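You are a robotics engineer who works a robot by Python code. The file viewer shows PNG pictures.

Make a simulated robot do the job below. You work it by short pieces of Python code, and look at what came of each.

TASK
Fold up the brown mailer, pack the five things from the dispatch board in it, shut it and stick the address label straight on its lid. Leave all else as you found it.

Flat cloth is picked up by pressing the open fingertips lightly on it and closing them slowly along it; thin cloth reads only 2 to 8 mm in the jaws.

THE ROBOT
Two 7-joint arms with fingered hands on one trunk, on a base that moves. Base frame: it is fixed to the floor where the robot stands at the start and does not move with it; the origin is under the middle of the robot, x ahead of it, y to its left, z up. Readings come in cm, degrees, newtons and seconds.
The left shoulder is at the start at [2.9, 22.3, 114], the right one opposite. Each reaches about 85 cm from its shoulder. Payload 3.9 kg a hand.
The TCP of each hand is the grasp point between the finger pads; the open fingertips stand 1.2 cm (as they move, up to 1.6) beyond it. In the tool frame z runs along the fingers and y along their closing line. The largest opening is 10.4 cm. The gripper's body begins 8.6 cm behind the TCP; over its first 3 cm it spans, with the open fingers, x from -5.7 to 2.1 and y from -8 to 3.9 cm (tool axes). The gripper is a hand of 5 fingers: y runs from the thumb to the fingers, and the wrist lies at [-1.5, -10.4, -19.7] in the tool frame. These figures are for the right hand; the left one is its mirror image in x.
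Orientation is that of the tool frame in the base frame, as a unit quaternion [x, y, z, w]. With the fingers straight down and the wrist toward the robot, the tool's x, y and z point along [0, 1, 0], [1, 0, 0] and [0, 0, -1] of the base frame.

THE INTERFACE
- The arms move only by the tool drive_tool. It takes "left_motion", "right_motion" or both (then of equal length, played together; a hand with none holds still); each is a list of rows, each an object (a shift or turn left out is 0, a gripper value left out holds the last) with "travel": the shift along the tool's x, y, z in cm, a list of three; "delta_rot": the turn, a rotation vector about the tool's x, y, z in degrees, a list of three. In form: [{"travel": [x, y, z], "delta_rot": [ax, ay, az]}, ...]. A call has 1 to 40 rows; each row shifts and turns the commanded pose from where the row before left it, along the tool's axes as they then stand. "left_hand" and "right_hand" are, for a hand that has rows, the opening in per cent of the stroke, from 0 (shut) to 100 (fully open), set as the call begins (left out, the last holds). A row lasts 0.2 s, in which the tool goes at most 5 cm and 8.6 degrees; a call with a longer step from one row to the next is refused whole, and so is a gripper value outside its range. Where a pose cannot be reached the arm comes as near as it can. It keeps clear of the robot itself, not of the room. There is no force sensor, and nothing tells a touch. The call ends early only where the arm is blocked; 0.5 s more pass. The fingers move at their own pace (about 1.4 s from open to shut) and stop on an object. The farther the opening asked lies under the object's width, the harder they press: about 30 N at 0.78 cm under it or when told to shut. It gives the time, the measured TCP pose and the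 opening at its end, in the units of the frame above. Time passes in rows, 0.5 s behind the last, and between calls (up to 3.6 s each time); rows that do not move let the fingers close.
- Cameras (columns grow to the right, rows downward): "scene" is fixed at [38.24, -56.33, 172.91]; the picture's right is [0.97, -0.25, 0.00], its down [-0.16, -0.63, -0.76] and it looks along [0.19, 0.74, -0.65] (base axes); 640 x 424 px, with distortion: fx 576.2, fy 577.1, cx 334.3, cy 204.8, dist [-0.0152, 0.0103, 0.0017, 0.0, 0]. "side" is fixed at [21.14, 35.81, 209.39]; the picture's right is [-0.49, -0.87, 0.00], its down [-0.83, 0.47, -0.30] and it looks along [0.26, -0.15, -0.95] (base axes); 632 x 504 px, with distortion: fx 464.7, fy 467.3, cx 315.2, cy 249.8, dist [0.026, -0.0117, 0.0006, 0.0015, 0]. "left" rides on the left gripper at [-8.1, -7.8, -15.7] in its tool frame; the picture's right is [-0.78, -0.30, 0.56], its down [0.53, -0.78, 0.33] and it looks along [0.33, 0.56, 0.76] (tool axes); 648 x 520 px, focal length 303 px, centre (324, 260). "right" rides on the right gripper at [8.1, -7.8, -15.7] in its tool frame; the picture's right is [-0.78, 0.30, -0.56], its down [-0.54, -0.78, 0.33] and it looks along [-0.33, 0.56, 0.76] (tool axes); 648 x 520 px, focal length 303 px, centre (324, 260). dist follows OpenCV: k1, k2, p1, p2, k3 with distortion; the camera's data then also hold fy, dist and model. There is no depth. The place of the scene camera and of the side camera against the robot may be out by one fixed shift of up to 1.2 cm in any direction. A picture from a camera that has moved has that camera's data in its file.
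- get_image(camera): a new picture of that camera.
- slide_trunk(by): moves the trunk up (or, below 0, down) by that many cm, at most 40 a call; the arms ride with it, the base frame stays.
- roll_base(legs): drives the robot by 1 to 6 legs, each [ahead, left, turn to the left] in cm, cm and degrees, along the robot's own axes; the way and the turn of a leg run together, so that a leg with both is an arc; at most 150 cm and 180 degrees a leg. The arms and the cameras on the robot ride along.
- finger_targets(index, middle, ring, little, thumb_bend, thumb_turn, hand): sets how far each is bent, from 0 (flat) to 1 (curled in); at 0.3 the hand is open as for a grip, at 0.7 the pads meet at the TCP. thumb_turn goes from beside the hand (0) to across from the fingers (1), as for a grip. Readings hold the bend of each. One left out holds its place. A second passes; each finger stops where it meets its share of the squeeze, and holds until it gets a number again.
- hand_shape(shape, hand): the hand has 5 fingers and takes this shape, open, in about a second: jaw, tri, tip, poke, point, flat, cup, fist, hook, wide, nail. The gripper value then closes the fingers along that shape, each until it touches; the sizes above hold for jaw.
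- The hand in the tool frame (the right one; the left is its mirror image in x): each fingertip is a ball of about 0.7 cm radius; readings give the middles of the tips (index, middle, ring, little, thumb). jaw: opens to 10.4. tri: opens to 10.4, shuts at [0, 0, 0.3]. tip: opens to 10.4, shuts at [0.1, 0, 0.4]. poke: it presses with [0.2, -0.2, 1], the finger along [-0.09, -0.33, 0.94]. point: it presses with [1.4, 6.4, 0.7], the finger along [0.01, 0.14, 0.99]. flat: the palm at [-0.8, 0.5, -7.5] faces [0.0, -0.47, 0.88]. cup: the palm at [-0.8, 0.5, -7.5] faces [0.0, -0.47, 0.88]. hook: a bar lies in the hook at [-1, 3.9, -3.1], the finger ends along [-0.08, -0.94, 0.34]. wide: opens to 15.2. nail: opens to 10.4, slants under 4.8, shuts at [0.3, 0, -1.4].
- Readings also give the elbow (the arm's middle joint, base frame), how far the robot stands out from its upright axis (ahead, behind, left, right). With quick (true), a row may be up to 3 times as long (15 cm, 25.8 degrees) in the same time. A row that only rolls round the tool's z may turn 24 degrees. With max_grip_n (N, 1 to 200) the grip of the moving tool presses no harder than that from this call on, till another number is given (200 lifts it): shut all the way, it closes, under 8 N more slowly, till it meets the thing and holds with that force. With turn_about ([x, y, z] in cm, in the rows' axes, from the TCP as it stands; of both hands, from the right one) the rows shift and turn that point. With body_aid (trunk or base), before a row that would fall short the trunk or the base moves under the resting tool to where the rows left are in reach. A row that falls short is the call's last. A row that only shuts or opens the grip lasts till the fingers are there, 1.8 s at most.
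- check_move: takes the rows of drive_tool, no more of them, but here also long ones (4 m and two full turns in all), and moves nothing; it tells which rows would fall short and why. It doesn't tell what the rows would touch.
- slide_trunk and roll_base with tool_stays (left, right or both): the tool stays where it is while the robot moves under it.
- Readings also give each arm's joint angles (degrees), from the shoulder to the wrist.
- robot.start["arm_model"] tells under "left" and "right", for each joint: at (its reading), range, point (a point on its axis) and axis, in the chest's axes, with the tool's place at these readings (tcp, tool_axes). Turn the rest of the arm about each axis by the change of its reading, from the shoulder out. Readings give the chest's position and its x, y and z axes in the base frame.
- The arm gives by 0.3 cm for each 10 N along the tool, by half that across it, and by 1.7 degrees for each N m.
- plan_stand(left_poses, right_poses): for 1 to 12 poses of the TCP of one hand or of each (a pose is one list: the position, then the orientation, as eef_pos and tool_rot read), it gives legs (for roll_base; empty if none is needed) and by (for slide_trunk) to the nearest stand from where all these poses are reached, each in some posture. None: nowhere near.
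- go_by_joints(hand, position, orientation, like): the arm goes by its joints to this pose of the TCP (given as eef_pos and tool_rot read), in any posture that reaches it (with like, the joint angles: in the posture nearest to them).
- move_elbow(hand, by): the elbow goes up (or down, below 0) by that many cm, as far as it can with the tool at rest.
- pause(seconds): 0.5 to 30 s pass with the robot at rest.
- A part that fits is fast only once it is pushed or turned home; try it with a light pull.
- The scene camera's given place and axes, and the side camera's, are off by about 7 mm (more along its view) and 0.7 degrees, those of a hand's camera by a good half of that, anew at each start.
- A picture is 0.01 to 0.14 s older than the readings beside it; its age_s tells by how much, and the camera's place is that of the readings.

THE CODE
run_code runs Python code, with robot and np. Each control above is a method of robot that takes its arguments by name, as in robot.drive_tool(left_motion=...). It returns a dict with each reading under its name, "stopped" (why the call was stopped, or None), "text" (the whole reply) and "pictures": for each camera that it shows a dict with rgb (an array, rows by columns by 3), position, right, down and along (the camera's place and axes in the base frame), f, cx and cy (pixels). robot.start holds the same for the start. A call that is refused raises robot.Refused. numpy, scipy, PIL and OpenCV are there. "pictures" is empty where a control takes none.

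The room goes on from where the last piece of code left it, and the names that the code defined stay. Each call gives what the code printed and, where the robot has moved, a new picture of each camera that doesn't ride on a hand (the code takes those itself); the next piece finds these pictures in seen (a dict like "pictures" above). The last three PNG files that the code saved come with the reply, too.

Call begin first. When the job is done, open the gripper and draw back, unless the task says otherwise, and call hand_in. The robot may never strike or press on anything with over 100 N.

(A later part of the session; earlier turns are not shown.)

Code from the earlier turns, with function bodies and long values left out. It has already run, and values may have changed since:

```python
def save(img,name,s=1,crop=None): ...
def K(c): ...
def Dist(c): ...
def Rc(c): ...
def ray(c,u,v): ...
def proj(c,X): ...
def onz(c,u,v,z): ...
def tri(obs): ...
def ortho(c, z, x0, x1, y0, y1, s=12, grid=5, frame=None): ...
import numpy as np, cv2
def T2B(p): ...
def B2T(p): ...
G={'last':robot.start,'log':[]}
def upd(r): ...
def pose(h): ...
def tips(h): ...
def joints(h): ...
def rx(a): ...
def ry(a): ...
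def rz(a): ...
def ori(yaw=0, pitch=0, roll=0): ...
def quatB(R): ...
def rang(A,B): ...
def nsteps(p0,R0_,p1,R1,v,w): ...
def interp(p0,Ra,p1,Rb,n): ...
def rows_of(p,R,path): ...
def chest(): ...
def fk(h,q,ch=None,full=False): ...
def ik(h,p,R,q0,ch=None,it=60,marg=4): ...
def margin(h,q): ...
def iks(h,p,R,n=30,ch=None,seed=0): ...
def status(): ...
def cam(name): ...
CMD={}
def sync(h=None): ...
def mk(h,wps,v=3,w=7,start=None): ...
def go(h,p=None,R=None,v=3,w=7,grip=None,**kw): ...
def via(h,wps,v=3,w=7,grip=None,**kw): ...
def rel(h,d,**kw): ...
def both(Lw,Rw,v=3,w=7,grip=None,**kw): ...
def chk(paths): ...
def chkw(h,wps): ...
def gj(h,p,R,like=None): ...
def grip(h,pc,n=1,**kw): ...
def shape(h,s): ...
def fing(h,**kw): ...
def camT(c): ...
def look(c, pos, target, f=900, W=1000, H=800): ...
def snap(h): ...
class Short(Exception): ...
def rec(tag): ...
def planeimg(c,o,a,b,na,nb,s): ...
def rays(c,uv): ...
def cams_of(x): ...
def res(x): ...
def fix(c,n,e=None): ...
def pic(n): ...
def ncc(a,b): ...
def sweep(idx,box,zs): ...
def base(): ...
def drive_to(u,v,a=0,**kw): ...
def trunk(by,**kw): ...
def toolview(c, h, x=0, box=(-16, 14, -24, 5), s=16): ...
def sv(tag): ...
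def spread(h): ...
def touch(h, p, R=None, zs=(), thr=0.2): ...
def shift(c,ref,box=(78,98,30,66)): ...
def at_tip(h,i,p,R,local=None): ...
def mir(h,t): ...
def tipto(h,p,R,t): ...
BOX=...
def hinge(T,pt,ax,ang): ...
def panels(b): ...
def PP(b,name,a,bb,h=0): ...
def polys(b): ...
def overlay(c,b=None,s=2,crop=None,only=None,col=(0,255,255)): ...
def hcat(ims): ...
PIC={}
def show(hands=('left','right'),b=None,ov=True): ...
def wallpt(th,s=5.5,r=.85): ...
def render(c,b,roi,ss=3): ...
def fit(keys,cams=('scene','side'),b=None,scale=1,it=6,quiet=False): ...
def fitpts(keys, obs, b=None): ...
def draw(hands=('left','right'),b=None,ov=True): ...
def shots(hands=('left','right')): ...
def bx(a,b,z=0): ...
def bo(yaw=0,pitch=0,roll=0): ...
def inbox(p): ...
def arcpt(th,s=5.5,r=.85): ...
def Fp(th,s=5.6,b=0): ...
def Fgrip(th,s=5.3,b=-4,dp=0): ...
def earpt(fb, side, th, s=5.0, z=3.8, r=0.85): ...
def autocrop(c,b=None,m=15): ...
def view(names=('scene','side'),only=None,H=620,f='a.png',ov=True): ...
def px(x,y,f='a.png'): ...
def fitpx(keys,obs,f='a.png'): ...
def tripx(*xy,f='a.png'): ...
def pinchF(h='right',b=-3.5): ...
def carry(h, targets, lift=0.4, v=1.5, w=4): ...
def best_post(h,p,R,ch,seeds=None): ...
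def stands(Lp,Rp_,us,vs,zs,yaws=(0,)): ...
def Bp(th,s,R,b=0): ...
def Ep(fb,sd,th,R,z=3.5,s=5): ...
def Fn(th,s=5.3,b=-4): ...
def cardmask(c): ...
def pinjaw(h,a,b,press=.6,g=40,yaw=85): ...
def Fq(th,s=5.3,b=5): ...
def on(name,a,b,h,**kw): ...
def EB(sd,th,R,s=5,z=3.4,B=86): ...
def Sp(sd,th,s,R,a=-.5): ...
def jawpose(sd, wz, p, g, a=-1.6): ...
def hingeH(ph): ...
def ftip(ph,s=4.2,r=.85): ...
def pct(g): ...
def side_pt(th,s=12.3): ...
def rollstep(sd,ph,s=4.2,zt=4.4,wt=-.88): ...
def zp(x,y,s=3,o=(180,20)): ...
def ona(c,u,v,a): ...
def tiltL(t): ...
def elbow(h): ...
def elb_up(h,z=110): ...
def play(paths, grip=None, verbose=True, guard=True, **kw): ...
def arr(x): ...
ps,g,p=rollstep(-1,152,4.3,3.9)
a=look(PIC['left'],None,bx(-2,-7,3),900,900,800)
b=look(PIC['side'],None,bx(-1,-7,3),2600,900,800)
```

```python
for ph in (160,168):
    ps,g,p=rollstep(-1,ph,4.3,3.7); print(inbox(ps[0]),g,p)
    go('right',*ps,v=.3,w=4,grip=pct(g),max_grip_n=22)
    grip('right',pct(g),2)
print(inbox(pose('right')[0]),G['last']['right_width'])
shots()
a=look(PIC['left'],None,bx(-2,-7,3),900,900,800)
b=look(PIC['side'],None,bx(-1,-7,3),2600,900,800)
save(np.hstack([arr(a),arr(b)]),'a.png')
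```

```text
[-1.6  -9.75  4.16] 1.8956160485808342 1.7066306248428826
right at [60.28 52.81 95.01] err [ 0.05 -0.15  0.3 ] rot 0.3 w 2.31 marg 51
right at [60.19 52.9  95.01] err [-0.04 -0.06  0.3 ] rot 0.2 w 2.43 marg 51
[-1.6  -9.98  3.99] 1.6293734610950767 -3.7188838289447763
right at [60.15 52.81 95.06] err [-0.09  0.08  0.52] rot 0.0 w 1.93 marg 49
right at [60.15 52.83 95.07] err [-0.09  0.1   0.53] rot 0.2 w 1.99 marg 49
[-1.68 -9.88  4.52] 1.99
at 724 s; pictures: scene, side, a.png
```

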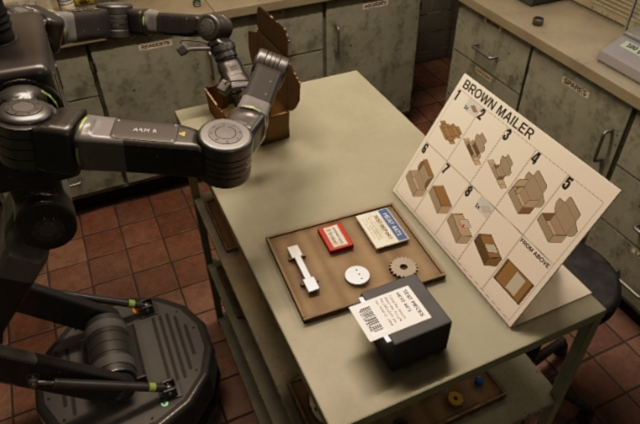

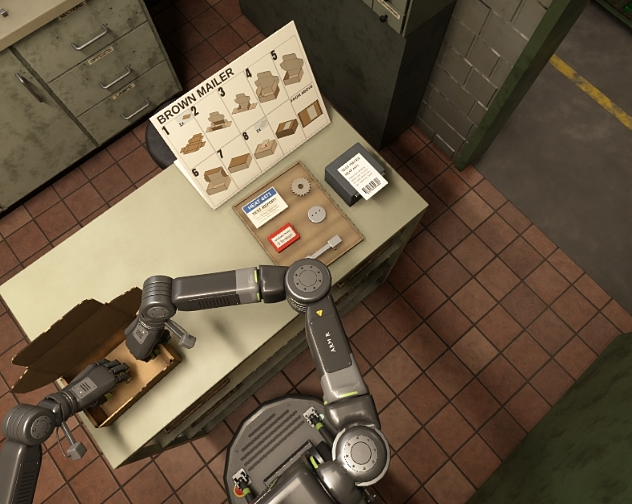

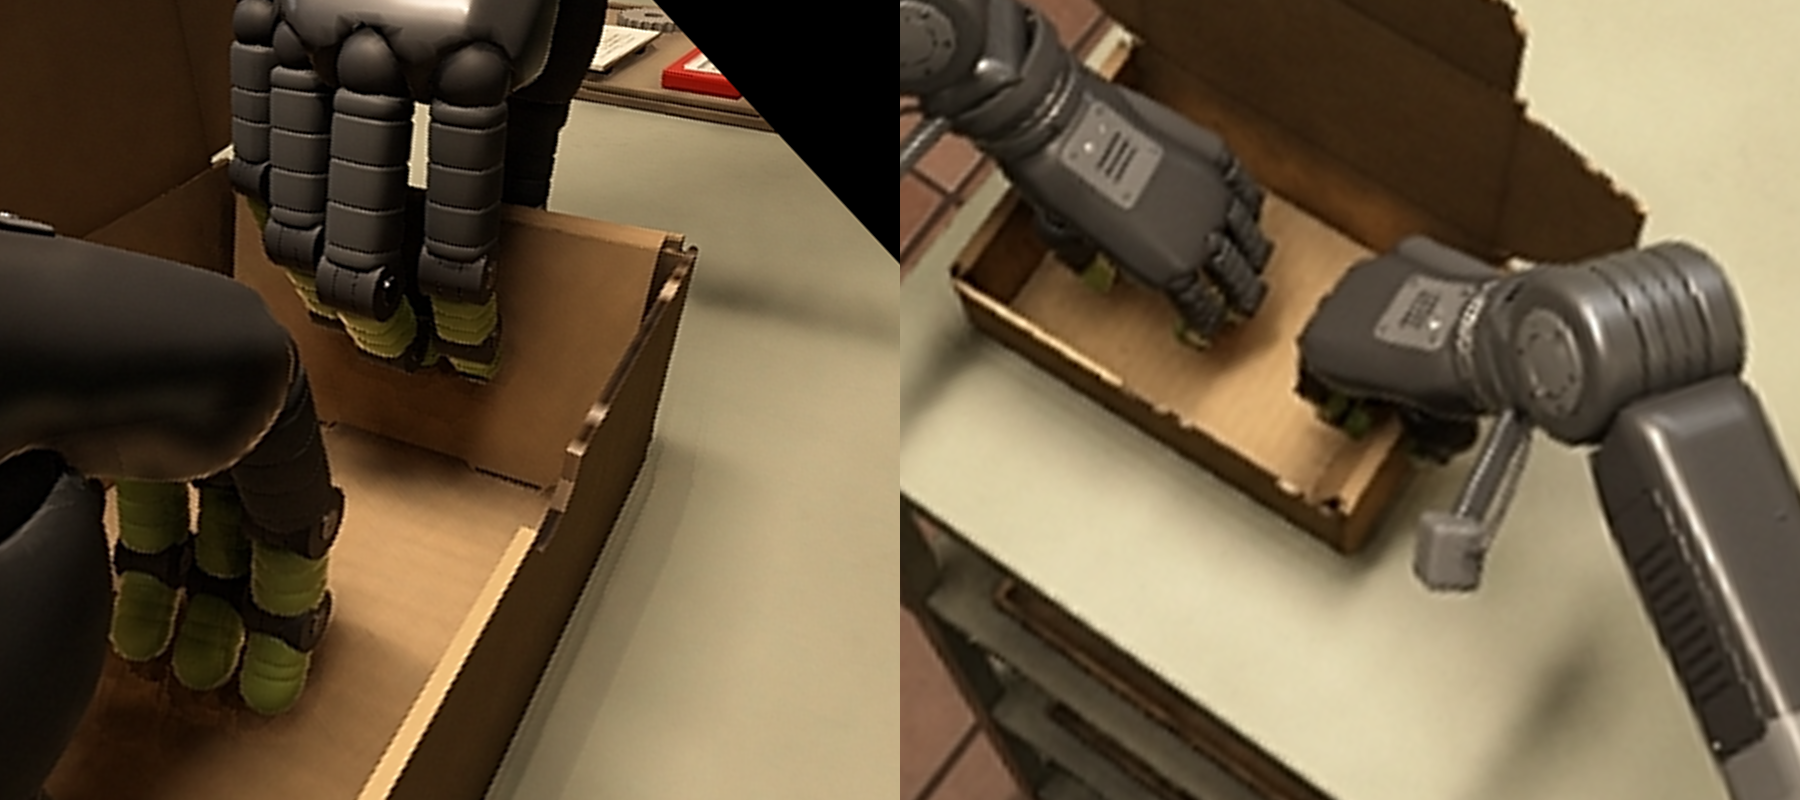

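```python
grip('right',30,3)
go('right',bx(-1.4,-9.7,3.3),bo(90,0),v=.4,w=3,grip=34)
go('right',bx(-1.4,-9.6,2.3),bo(90,0),v=.4,w=3,grip=34)
shots()
a=look(PIC['left'],None,bx(-2,-7,3),900,900,800)
for pc,bb in[(26,9.6),(18,9.9),(10,10.15),(0,10.3)]:
    go('right',bx(-1.4,-bb,2.3),None,v=.3,grip=pc,max_grip_n=25); grip('right',pc,3)
    print(pc,inbox(pose('right')[0]),G['last']['right_width'])
shots()
b=look(PIC['left'],None,bx(-2,-7,3),900,900,800)
save(np.hstack([arr(a),arr(b)]),'a.png')
```

```text
right at [60.27 52.83 94.68] err [0.02 0.1  0.14] rot 0.1 w 3.07 marg 48
right at [60.33 52.97 94.12] err [-0.09 -0.05  0.27] rot 0.2 w 3.6 marg 50
right at [60.41 53.06 93.16] err [-0.01 -0.06  0.31] rot 0.1 w 3.57 marg 49
right at [60.4  52.94 93.04] err [-0.02 -0.18  0.19] rot 0.1 w 2.62 marg 50
right at [60.38 53.   93.07] err [-0.04 -0.12  0.22] rot 0.1 w 2.53 marg 49
26 [-1.45 -9.72  2.52] 2.53
right at [60.39 52.64 92.9 ] err [-0.04 -0.18  0.05] rot 0.1 w 2.37 marg 50
right at [60.41 52.71 93.15] err [-0.03 -0.11  0.3 ] rot 0.1 w 1.99 marg 50
18 [ -1.44 -10.01   2.6 ] 1.99
right at [60.38 52.33 93.02] err [-0.08 -0.24  0.17] rot 0.4 w 1.62 marg 50
right at [60.39 52.33 93.06] err [-0.07 -0.24  0.21] rot 0.3 w 1.19 marg 50
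10 [ -1.48 -10.38   2.51] 1.19
right at [60.4  52.27 93.07] err [-0.07 -0.15  0.22] rot 0.4 w 0.8 marg 50
right at [60.47 52.27 93.16] err [ 0.   -0.15  0.31] rot 0.4 w 0.72 marg 50
0 [ -1.41 -10.45   2.61] 0.72
at 736 s; pictures: scene, side, a.png
```

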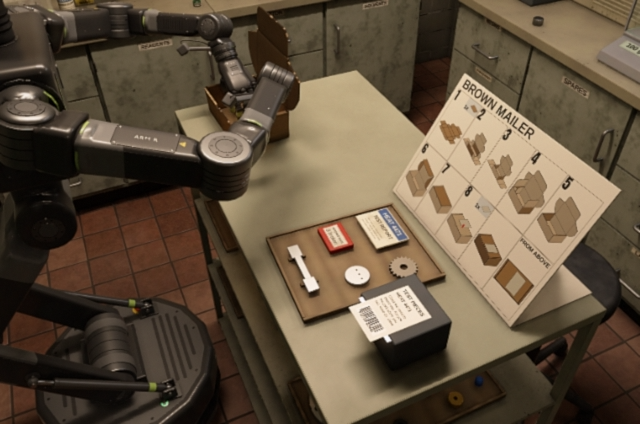

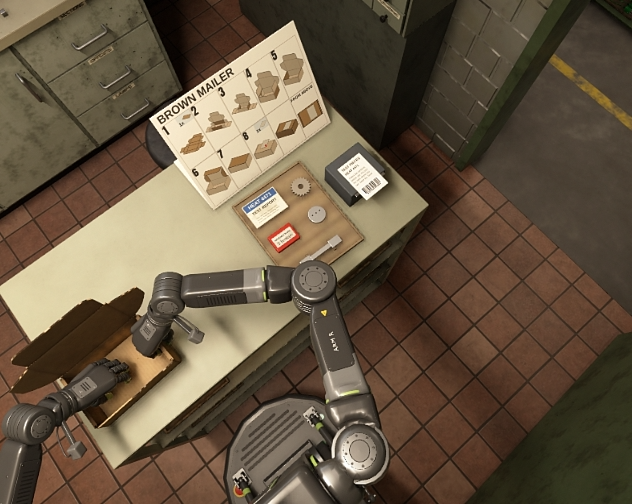

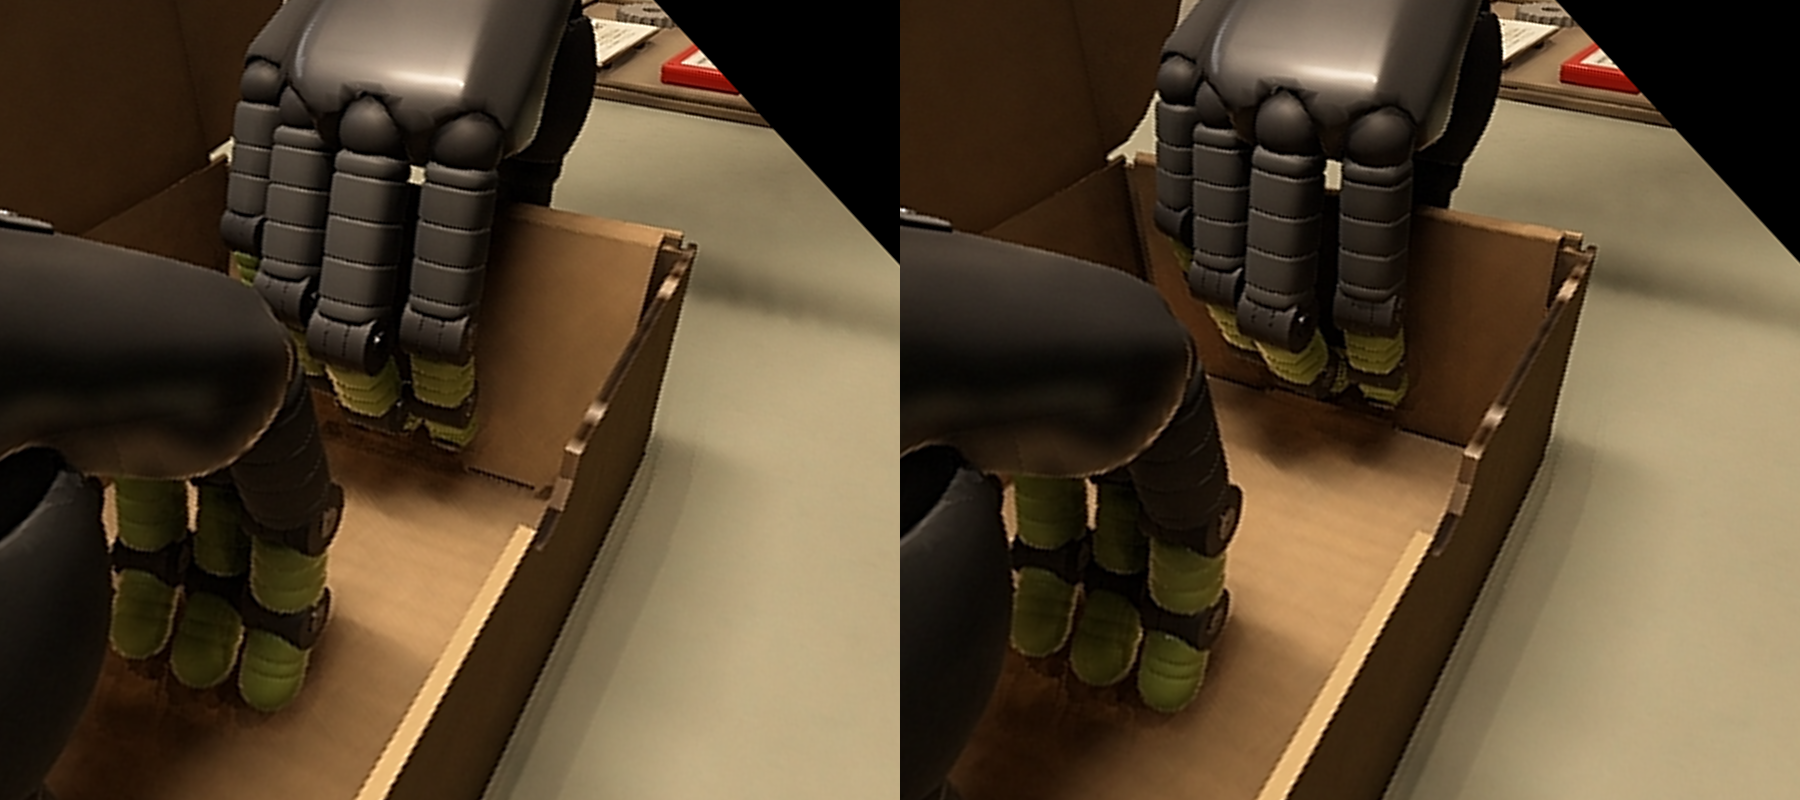

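```python
grip('right',35,4)
shots()
a=look(PIC['left'],None,bx(-2,-7,3),900,900,800)
go('right',bx(-1.4,-10.3,11),None,v=1.5)
upd(robot.pause(seconds=1))
shots()
b=look(PIC['left'],None,bx(-2,-7,3),900,900,800)
save(np.hstack([arr(a),arr(b)]),'a.png')
BOX.update(pR=90,iR=90)
view(['scene','side','right','left']);
```

```text
right at [60.46 52.34 93.22] err [-0.   -0.08  0.37] rot 0.5 w 3.51 marg 50
right at [ 60.44  52.35 101.77] err [-0.02 -0.08  0.22] rot 0.4 w 3.51 marg 46
at 741 s; pictures: scene, side, a.png
```

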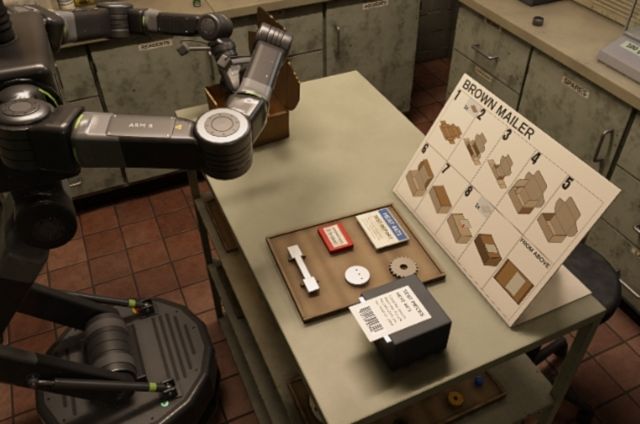

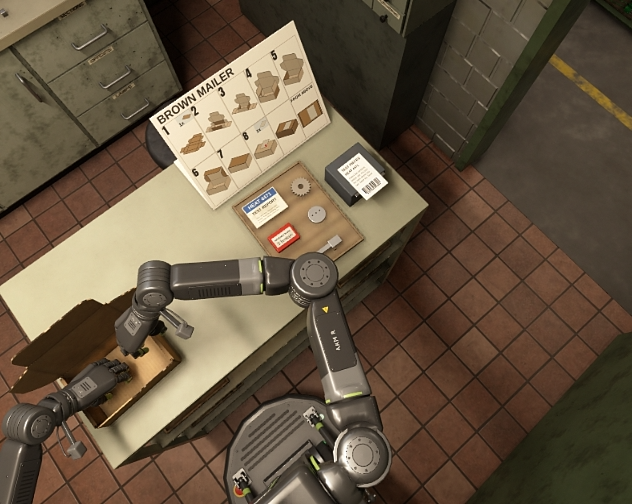

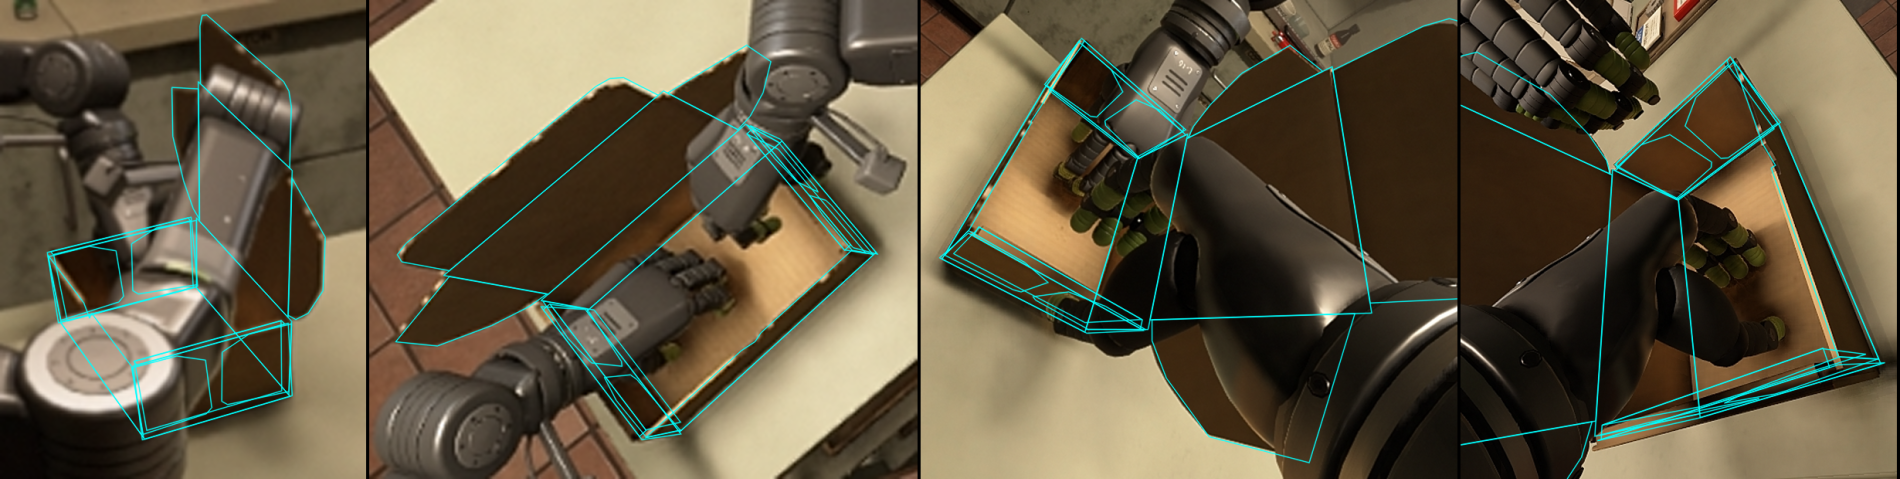

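```python
go('right',bx(-3,-16,14),None,v=2)
go('left',bx(-1.4,4.3,11),None,v=1.5)
go('left',bx(-1.4,10.3,11),bo(-90,0),v=2)
shots()
fit(['u','v','yaw','F','B','lid'])
view(['scene','side','right','left']);
print(BOX)
```

```text
right at [ 59.09  46.49 104.77] err [-0.15 -0.14  0.22] rot 0.4 w 3.51 marg 41
left at [ 59.64  67.04 101.61] err [0.13 0.05 0.06] rot 0.2 w 3.76 marg 41
left at [ 59.07  73.13 101.62] err [-0.05  0.15  0.07] rot 0.1 w 3.76 marg 36
fit {'u': 61.19, 'v': 63.35, 'yaw': 2.98, 'F': 152.0, 'B': 85.0, 'lid': 0.5} 14336
{'u': 61.190625, 'v': 63.353125, 'z': 90.55, 'yaw': 2.984375, 'F': 152.0, 'B': 85.0, 'lid': 0.5, 'tuck': 0, 'eFL': 88, 'eFR': 90, 'eBL': 88, 'eBR': 90, 'dL': 0, 'dR': 0, 'sL': 90, 'sR': 90, 'pL': 90, 'pR': 90, 'iL': 90, 'iR': 90, 'pitch': 0, 'roll': 0}
at 745 s; pictures: scene, side, a.png
```

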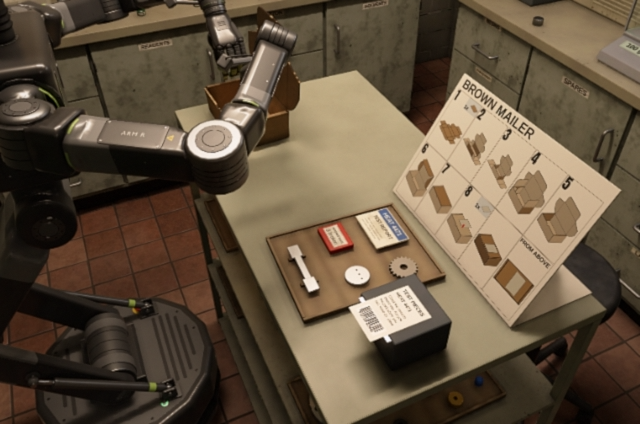

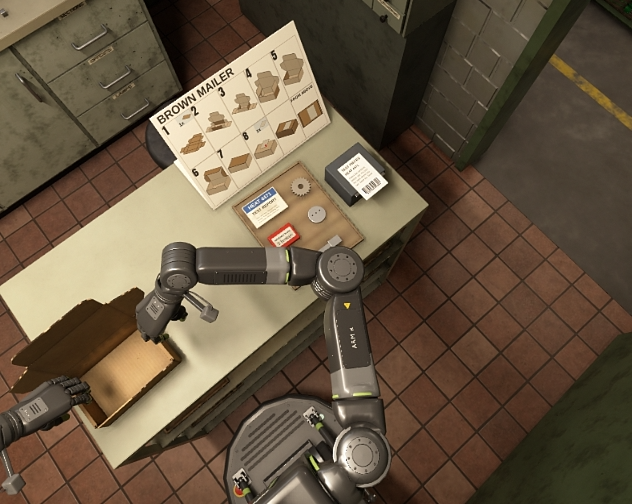

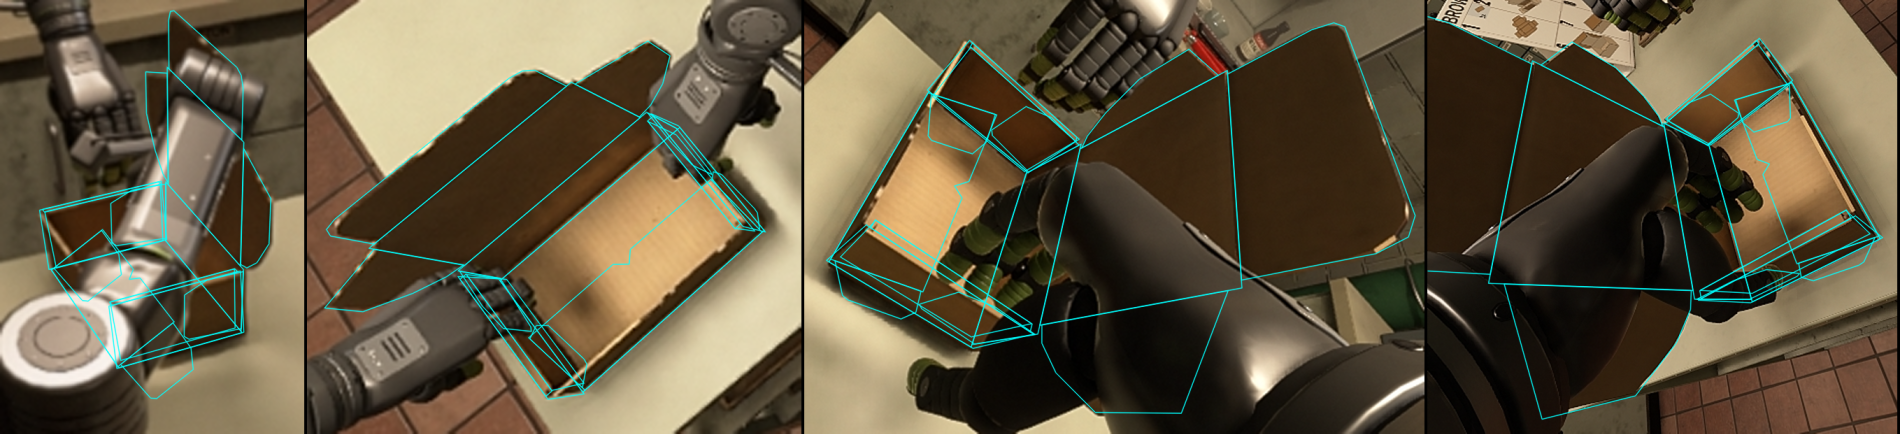

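```python
BOX['F']=88
go('left',bx(-1.4,10.35,2.3),bo(-90,0),v=1.2)
a=look(pic('right'),None,bx(-1,9,2),1200,900,700)
for pc in (18,8,0):
    go('left',bx(-1.4,10.35,2.3),None,v=.3,grip=pc,max_grip_n=25); grip('left',pc,3)
    print(pc,inbox(pose('left')[0]),G['last']['left_width'])
grip('left',0,4);print(inbox(pose('left')[0]),G['last']['left_width'],G['last']['left_fingertips'])
b=look(pic('right'),None,bx(-1,9,2),1200,900,700)
save(np.hstack([arr(a),arr(b)]),'a.png')
```

```text
left at [59.18 73.84 92.9 ] err [-0.07  0.23  0.05] rot 0.5 w 3.76 marg 44
left at [59.18 73.84 92.91] err [-0.07  0.23  0.06] rot 0.4 w 1.86 marg 44
left at [59.18 73.84 92.91] err [-0.07  0.23  0.06] rot 0.4 w 1.89 marg 44
18 [-1.46 10.58  2.36] 1.89
left at [59.18 73.84 92.9 ] err [-0.07  0.23  0.05] rot 0.4 w 1.05 marg 44
left at [59.17 73.85 92.9 ] err [-0.08  0.23  0.05] rot 0.4 w 0.84 marg 44
8 [-1.47 10.58  2.35] 0.84
left at [59.17 73.84 92.9 ] err [-0.08  0.22  0.05] rot 0.4 w 0.67 marg 44
left at [59.17 73.85 92.89] err [-0.08  0.23  0.04] rot 0.4 w 0.62 marg 44
0 [-1.47 10.58  2.34] 0.62
left at [59.18 73.84 92.9 ] err [-0.07  0.23  0.05] rot 0.4 w 0.65 marg 44
[-1.46 10.58  2.35] 0.65 [[-0.17, 1.15, 0.46], [1.11, 0.98, 0.33], [2.75, 0.76, 0.06], [4.19, 0.8, -1.26], [0.03, -0.8, 0.26]]
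at 754 s; pictures: scene, side, a.png
```

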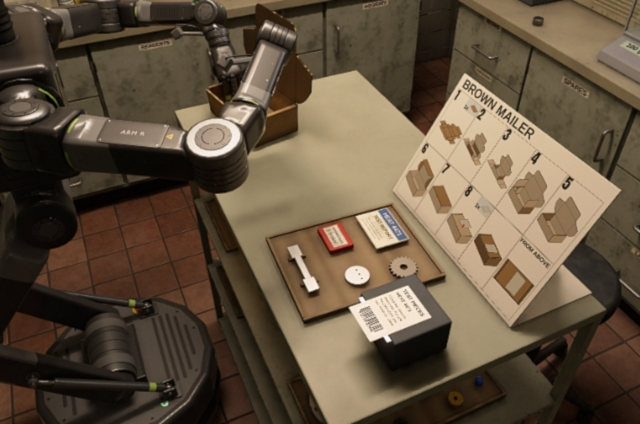

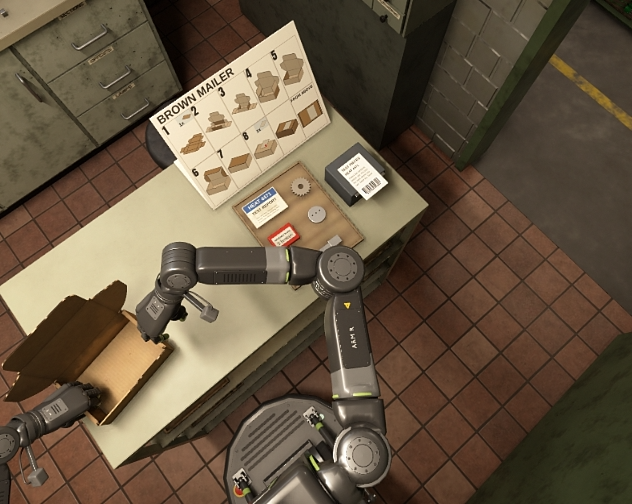

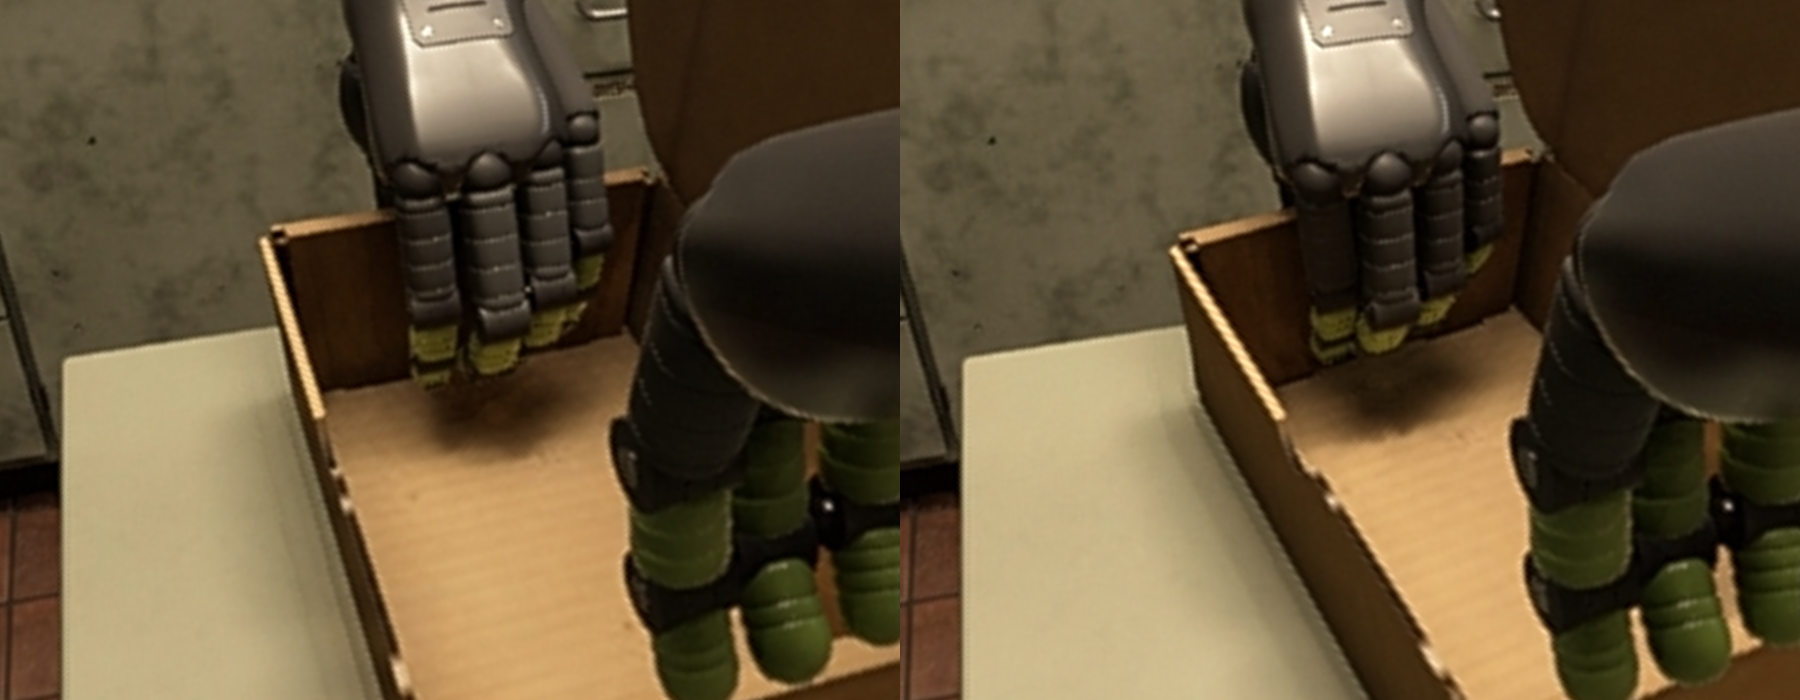

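```python
shots()
BOX.update(u=63,v=63.5,yaw=14)
fit(['u','v','yaw','B'])
view(['scene','side','right','left']);
print(BOX)
import glob
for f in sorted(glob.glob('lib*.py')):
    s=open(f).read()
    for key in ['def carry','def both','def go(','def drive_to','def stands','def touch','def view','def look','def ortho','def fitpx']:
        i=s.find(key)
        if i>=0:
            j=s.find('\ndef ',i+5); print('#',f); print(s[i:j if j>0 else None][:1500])
```

```text
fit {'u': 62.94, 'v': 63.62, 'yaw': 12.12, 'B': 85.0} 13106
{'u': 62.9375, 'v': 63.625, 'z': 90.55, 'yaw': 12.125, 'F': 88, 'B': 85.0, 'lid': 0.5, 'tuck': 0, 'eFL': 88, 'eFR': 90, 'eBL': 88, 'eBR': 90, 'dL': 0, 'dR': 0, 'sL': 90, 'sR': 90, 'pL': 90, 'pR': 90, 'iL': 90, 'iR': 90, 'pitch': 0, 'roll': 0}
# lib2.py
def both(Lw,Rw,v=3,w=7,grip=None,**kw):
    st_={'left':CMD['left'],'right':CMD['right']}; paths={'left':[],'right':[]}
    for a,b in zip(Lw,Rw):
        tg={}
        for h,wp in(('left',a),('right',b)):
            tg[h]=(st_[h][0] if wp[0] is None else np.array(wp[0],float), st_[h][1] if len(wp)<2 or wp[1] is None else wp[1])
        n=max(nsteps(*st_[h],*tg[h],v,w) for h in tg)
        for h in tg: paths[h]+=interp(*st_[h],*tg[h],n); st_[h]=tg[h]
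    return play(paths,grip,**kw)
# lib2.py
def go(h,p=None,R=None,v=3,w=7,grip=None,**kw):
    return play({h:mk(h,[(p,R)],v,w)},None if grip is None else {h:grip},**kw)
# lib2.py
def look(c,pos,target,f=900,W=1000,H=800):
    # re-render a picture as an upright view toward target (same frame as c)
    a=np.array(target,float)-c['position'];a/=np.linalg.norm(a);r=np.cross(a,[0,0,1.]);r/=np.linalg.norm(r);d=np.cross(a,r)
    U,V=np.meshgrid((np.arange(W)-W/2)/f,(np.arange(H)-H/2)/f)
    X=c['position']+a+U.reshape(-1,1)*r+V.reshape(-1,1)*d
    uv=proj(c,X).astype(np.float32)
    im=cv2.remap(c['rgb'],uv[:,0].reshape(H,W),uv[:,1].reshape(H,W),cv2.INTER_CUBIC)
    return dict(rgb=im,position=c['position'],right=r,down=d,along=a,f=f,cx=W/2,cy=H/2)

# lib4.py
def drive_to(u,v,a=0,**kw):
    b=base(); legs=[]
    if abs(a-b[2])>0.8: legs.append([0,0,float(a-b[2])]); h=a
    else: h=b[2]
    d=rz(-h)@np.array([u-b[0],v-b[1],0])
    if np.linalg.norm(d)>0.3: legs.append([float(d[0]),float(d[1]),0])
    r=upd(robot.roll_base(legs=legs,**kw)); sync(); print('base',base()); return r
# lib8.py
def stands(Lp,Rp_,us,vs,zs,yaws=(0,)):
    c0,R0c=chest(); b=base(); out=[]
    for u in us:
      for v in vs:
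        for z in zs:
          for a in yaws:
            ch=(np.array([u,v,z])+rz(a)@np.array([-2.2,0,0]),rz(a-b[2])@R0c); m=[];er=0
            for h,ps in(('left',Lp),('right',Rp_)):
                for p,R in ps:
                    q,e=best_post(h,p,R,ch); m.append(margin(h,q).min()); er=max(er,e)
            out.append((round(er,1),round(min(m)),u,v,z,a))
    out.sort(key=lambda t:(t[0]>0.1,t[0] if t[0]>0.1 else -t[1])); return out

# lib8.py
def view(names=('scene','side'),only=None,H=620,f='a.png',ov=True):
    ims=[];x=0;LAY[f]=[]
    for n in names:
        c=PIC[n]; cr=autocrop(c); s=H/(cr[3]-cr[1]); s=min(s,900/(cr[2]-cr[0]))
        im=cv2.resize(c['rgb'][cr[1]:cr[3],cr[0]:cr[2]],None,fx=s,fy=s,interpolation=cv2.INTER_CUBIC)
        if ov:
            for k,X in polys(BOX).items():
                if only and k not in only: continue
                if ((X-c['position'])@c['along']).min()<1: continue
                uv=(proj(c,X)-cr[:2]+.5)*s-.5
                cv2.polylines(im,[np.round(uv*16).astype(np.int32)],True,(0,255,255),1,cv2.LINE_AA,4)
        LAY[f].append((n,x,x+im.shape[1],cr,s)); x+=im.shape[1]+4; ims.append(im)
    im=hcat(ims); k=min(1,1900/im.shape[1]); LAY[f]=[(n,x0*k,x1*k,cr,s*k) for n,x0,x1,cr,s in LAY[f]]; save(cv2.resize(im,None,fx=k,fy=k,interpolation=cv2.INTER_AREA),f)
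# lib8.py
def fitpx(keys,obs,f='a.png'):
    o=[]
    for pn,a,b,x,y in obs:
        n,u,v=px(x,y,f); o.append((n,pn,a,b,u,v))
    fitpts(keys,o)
at 754 s; pictures: a.png
```

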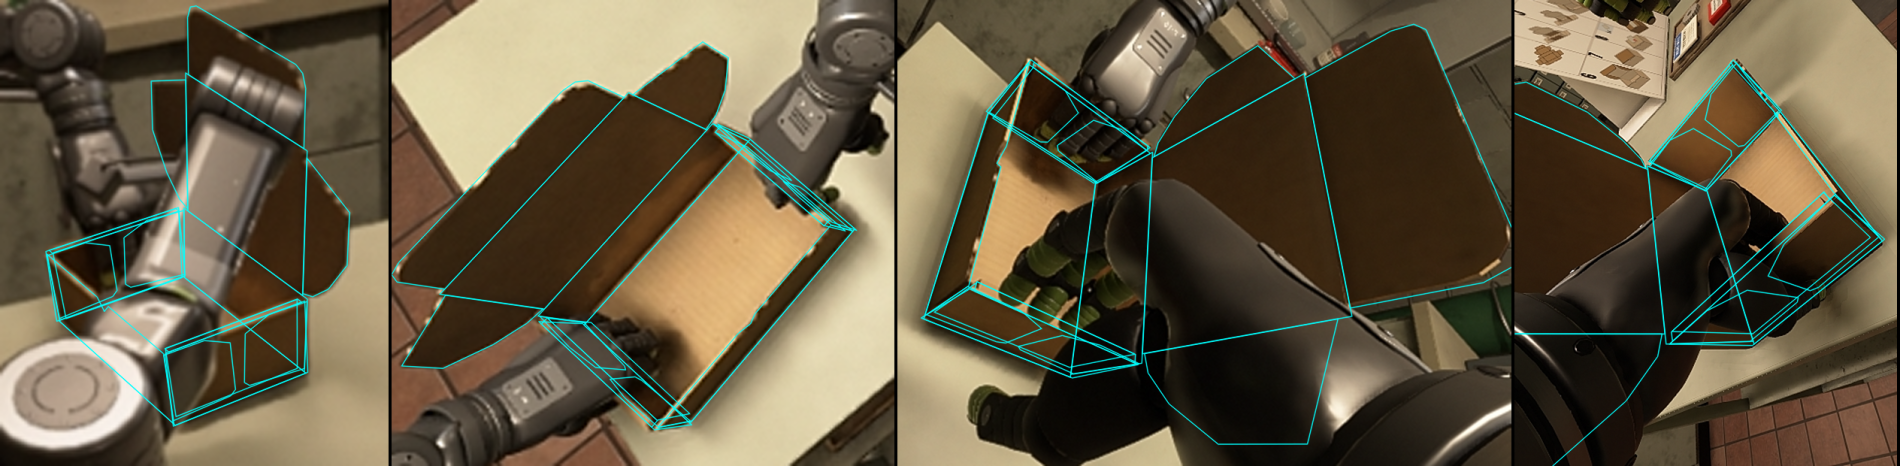

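```python
go('right',bx(-1.4,-10.35,12),bo(82,0),v=2)
go('right',bx(-1.4,-10.35,3.0),None,v=1.2)
grip('left',0,1,) 
go('right',None,None,grip=0,max_grip_n=12); grip('right',0,4)
print(G['last']['right_width'],G['last']['left_width'])
def carry2(tg,lift=1.0,v=1.5):
    # both hands hold the box; tg list of (u,v,yaw)
    c0=np.array([BOX['u'],BOX['v'],0]); y0=BOX['yaw']
    P0={h:(CMD[h][0].copy(),CMD[h][1].copy()) for h in('left','right')}
    def at(h,u,v_,y,dz):
        R=rz(y-y0); return (np.array([u,v_,dz])+R@(P0[h][0]-c0),R@P0[h][1])
    seq=[(c0[0],c0[1],y0,lift)]+[(*t,lift) for t in tg]+[(*tg[-1],0)]
    both([at('left',*s) for s in seq],[at('right',*s) for s in seq],v=v,w=3)
    BOX.update(u=tg[-1][0],v=tg[-1][1],yaw=tg[-1][2])
shots(); fit(['u','v','yaw'])
view(['scene','side']);
```

```text
right at [ 63.62  53.19 102.56] err [-0.12 -0.02  0.01] rot 0.2 w 3.51 marg 42
right at [63.75 53.29 93.88] err [0.01 0.08 0.33] rot 0.2 w 3.51 marg 46
left at [59.18 73.88 92.89] err [-0.07  0.27  0.04] rot 0.4 w 0.61 marg 44
right at [63.74 53.23 93.89] err [-0.    0.02  0.34] rot 0.6 w 0.47 marg 45
right at [63.75 53.19 93.93] err [ 0.01 -0.02  0.38] rot 0.5 w 0.37 marg 45
0.37 0.6
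fit {'u': 61.94, 'v': 63.56, 'yaw': 7.44} 12822
at 761 s; pictures: scene, side, a.png
```

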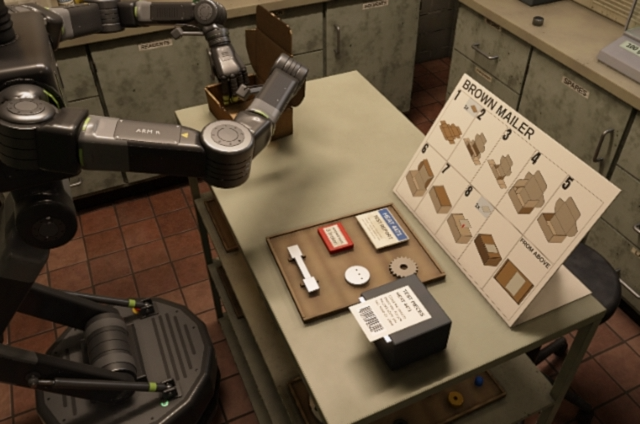

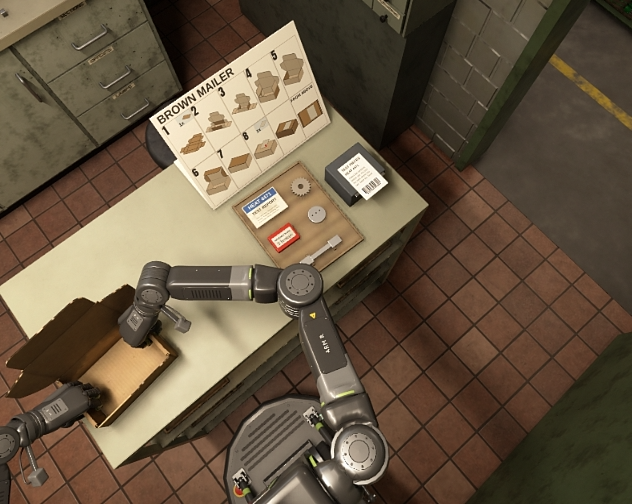

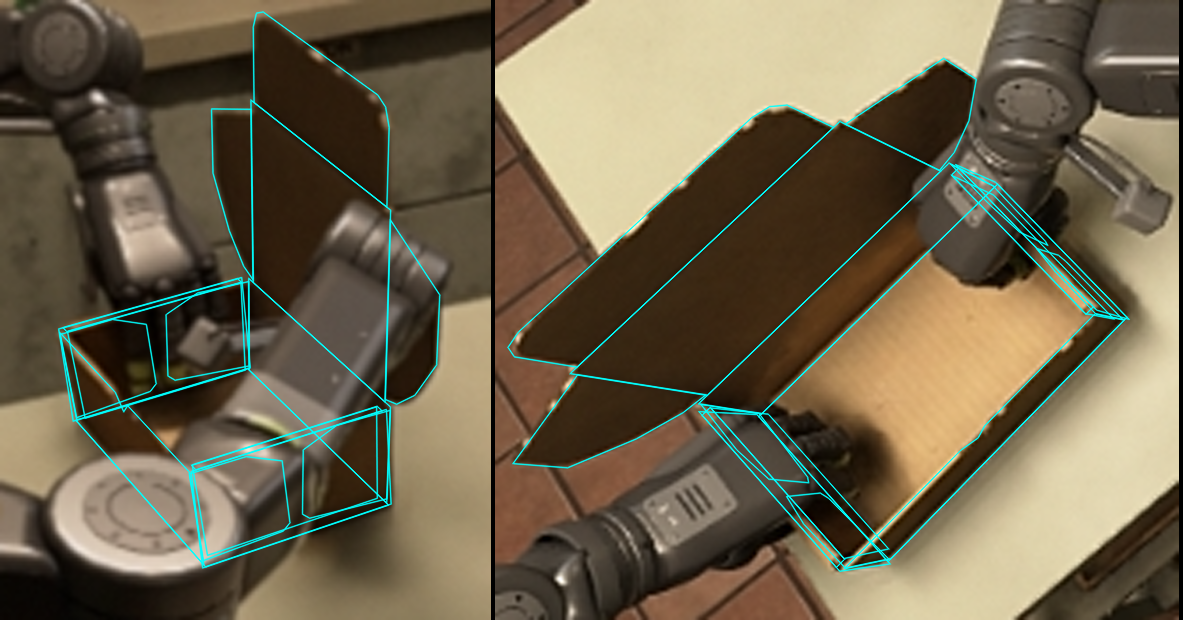

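```python
def mv2(u,v_,y,dz,v=1.2):
    c0=np.array([BOX['u'],BOX['v'],0]); R=rz(y-BOX['yaw'])
    w={h:(np.array([u,v_,dz])+R@(CMD[h][0]-c0),R@CMD[h][1]) for h in('left','right')}
    both([w['left']],[w['right']],v=v,w=3); BOX.update(u=u,v=v_,yaw=y); BOX['z']+=dz
mv2(BOX['u'],BOX['v'],BOX['yaw'],1.5,v=.7)
mv2(60,58,0,0)
p0=pose('left')[0]
drive_to(13.1,38,0)
d=pose('left')[0]-p0; print(d); BOX['u']+=d[0];BOX['v']+=d[1]
shots(); fit(['u','v','yaw'])
view(['scene','side']); status()
```

```text
left at [59.34 73.76 94.59] err [0.09 0.15 0.24] rot 0.4 w 0.6 marg 42
right at [63.58 53.19 95.35] err [-0.16 -0.02  0.3 ] rot 0.2 w 0.38 marg 46
left at [58.47 68.34 94.42] err [-0.17  0.02  0.07] rot 0.2 w 0.61 marg 40
right at [60.34 47.47 95.46] err [-0.11 -0.03  0.41] rot 0.2 w 0.25 marg 52
base [13.23 38.13 -0.1 ]
[  0.1  -15.78   0.11]
fit {'u': 59.85, 'v': 42.03, 'yaw': 0.38} 15928
left p [58.57 52.56 94.53] z [-0. -0. -1.] y [-0.07 -1.    0.  ] w 0.51 q [ 67.9  45.4 -65.1  93.7 102.8 -74.7 -52.2] elb [ 37.85  82.39 110.61]
right p [60.3  31.86 95.42] z [ 0.  0. -1.] y [0.05 1.   0.  ] w 0.24 q [ 79.4  36.1 -80.   91.6 101.8 -62.3 -37.6] elb [ 41.82  -2.07 113.9 ]
chest [ 11.    38.02 119.42] robot [13.23 38.13] 10.5 trunk [-30.9, 8.2] t 766.0
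at 766 s; pictures: scene, side, a.png
```

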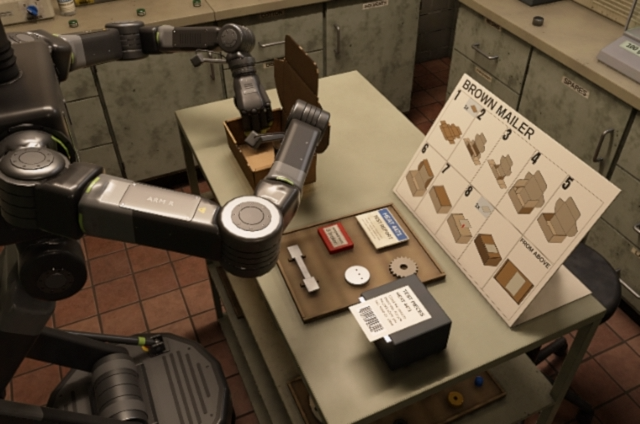

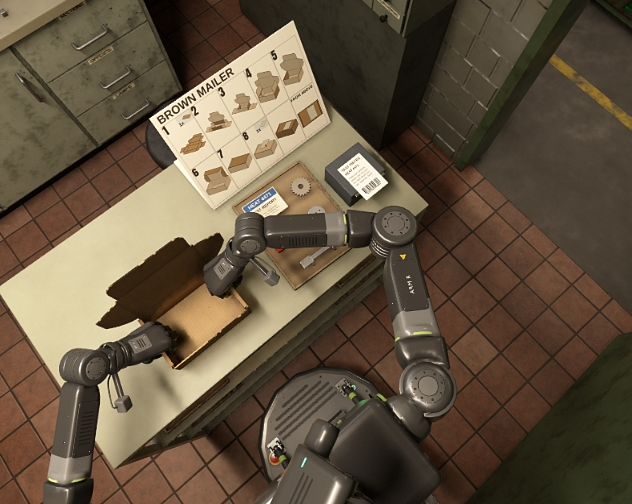

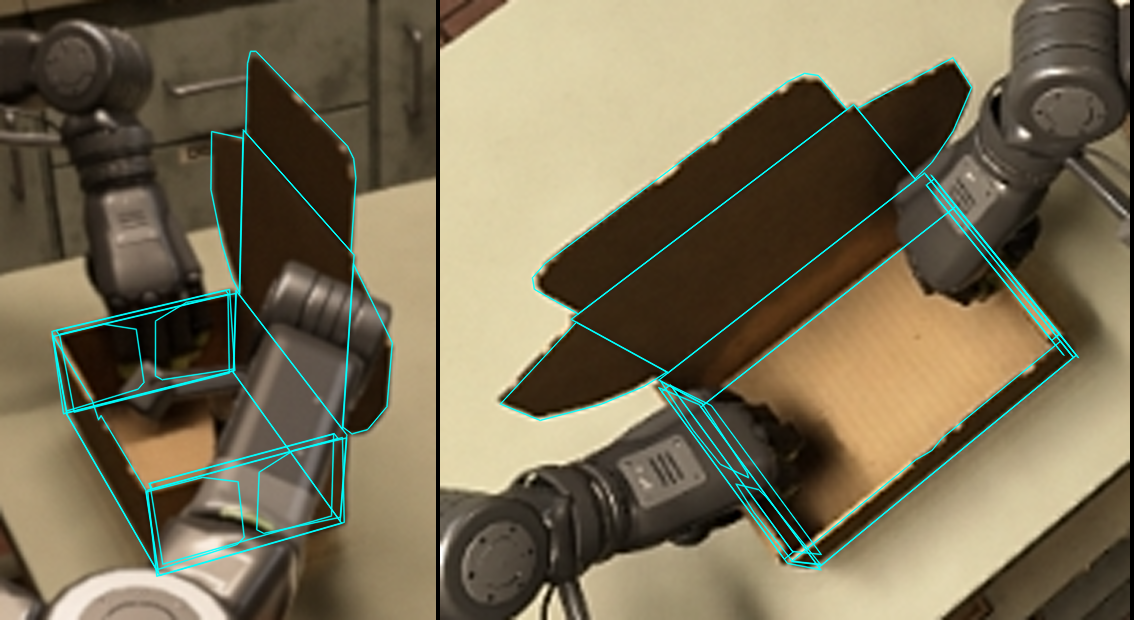

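```python
mv2(BOX['u'],BOX['v'],BOX['yaw'],-1.6,v=.5); BOX['z']=90.55
both([(None,None)],[(None,None)],grip={'left':32,'right':32})
both([(None,None)]*4,[(None,None)]*4)
print(G['last']['left_width'],G['last']['right_width'])
both([(CMD['left'][0]+[0,0,10],None)],[(CMD['right'][0]+[0,0,10],None)],v=1.5)
both([((54,64,108),ori(-50,10))],[((58,20,108),ori(45,0))],v=2.5)
shots(); fit(['u','v','yaw'])
view(['scene','side']); status()
save(PIC['right']['rgb'],'b.png',2)
```

```text
left at [58.47 52.55 93.07] err [-0.09 -0.01  0.14] rot 0.1 w 0.52 marg 42
right at [60.38 31.64 93.88] err [ 0.08 -0.22  0.06] rot 0.1 w 0.25 marg 53
left at [58.48 52.54 93.09] err [-0.09 -0.02  0.16] rot 0.1 w 3.38 marg 42
right at [60.47 31.78 93.71] err [ 0.17 -0.08 -0.11] rot 0.2 w 3.41 marg 53
left at [58.48 52.55 93.09] err [-0.08 -0.01  0.16] rot 0.1 w 3.42 marg 42
right at [60.48 31.78 93.72] err [ 0.18 -0.08 -0.1 ] rot 0.2 w 3.42 marg 53
3.42 3.42
left at [ 58.37  52.69 102.84] err [-0.2   0.13 -0.09] rot 0.1 w 3.42 marg 32
right at [ 60.11  31.87 103.64] err [-0.19  0.01 -0.18] rot 0.2 w 3.42 marg 45
left at [ 53.79  64.04 108.04] err [-0.21  0.04  0.04] rot 0.2 w 3.42 marg 24
right at [ 57.99  20.13 108.01] err [-0.01  0.13  0.01] rot 0.3 w 3.42 marg 30
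fit {'u': 60.01, 'v': 42.07, 'yaw': 0.19} 14147
left p [ 53.79  64.04 108.04] z [ 0.11 -0.13 -0.98] y [ 0.63 -0.75  0.17] w 3.42 q [ 69.3  80.2 -53.6 119.7 103.2 -58.4 -12.5] elb [ 22.23  92.59 118.29]
right p [ 57.99  20.13 108.01] z [-0.  0. -1.] y [0.7  0.71 0.  ] w 3.42 q [ 92.8  59.2 -76.3 113.5  90.3 -66.7  10.5] elb [ 33.24 -11.41 120.42]
chest [ 11.01  38.07 119.81] robot [13.22 38.14] 10.5 trunk [-30.9, 8.2] t 774.0
at 774 s; pictures: scene, side, a.png, b.png
```

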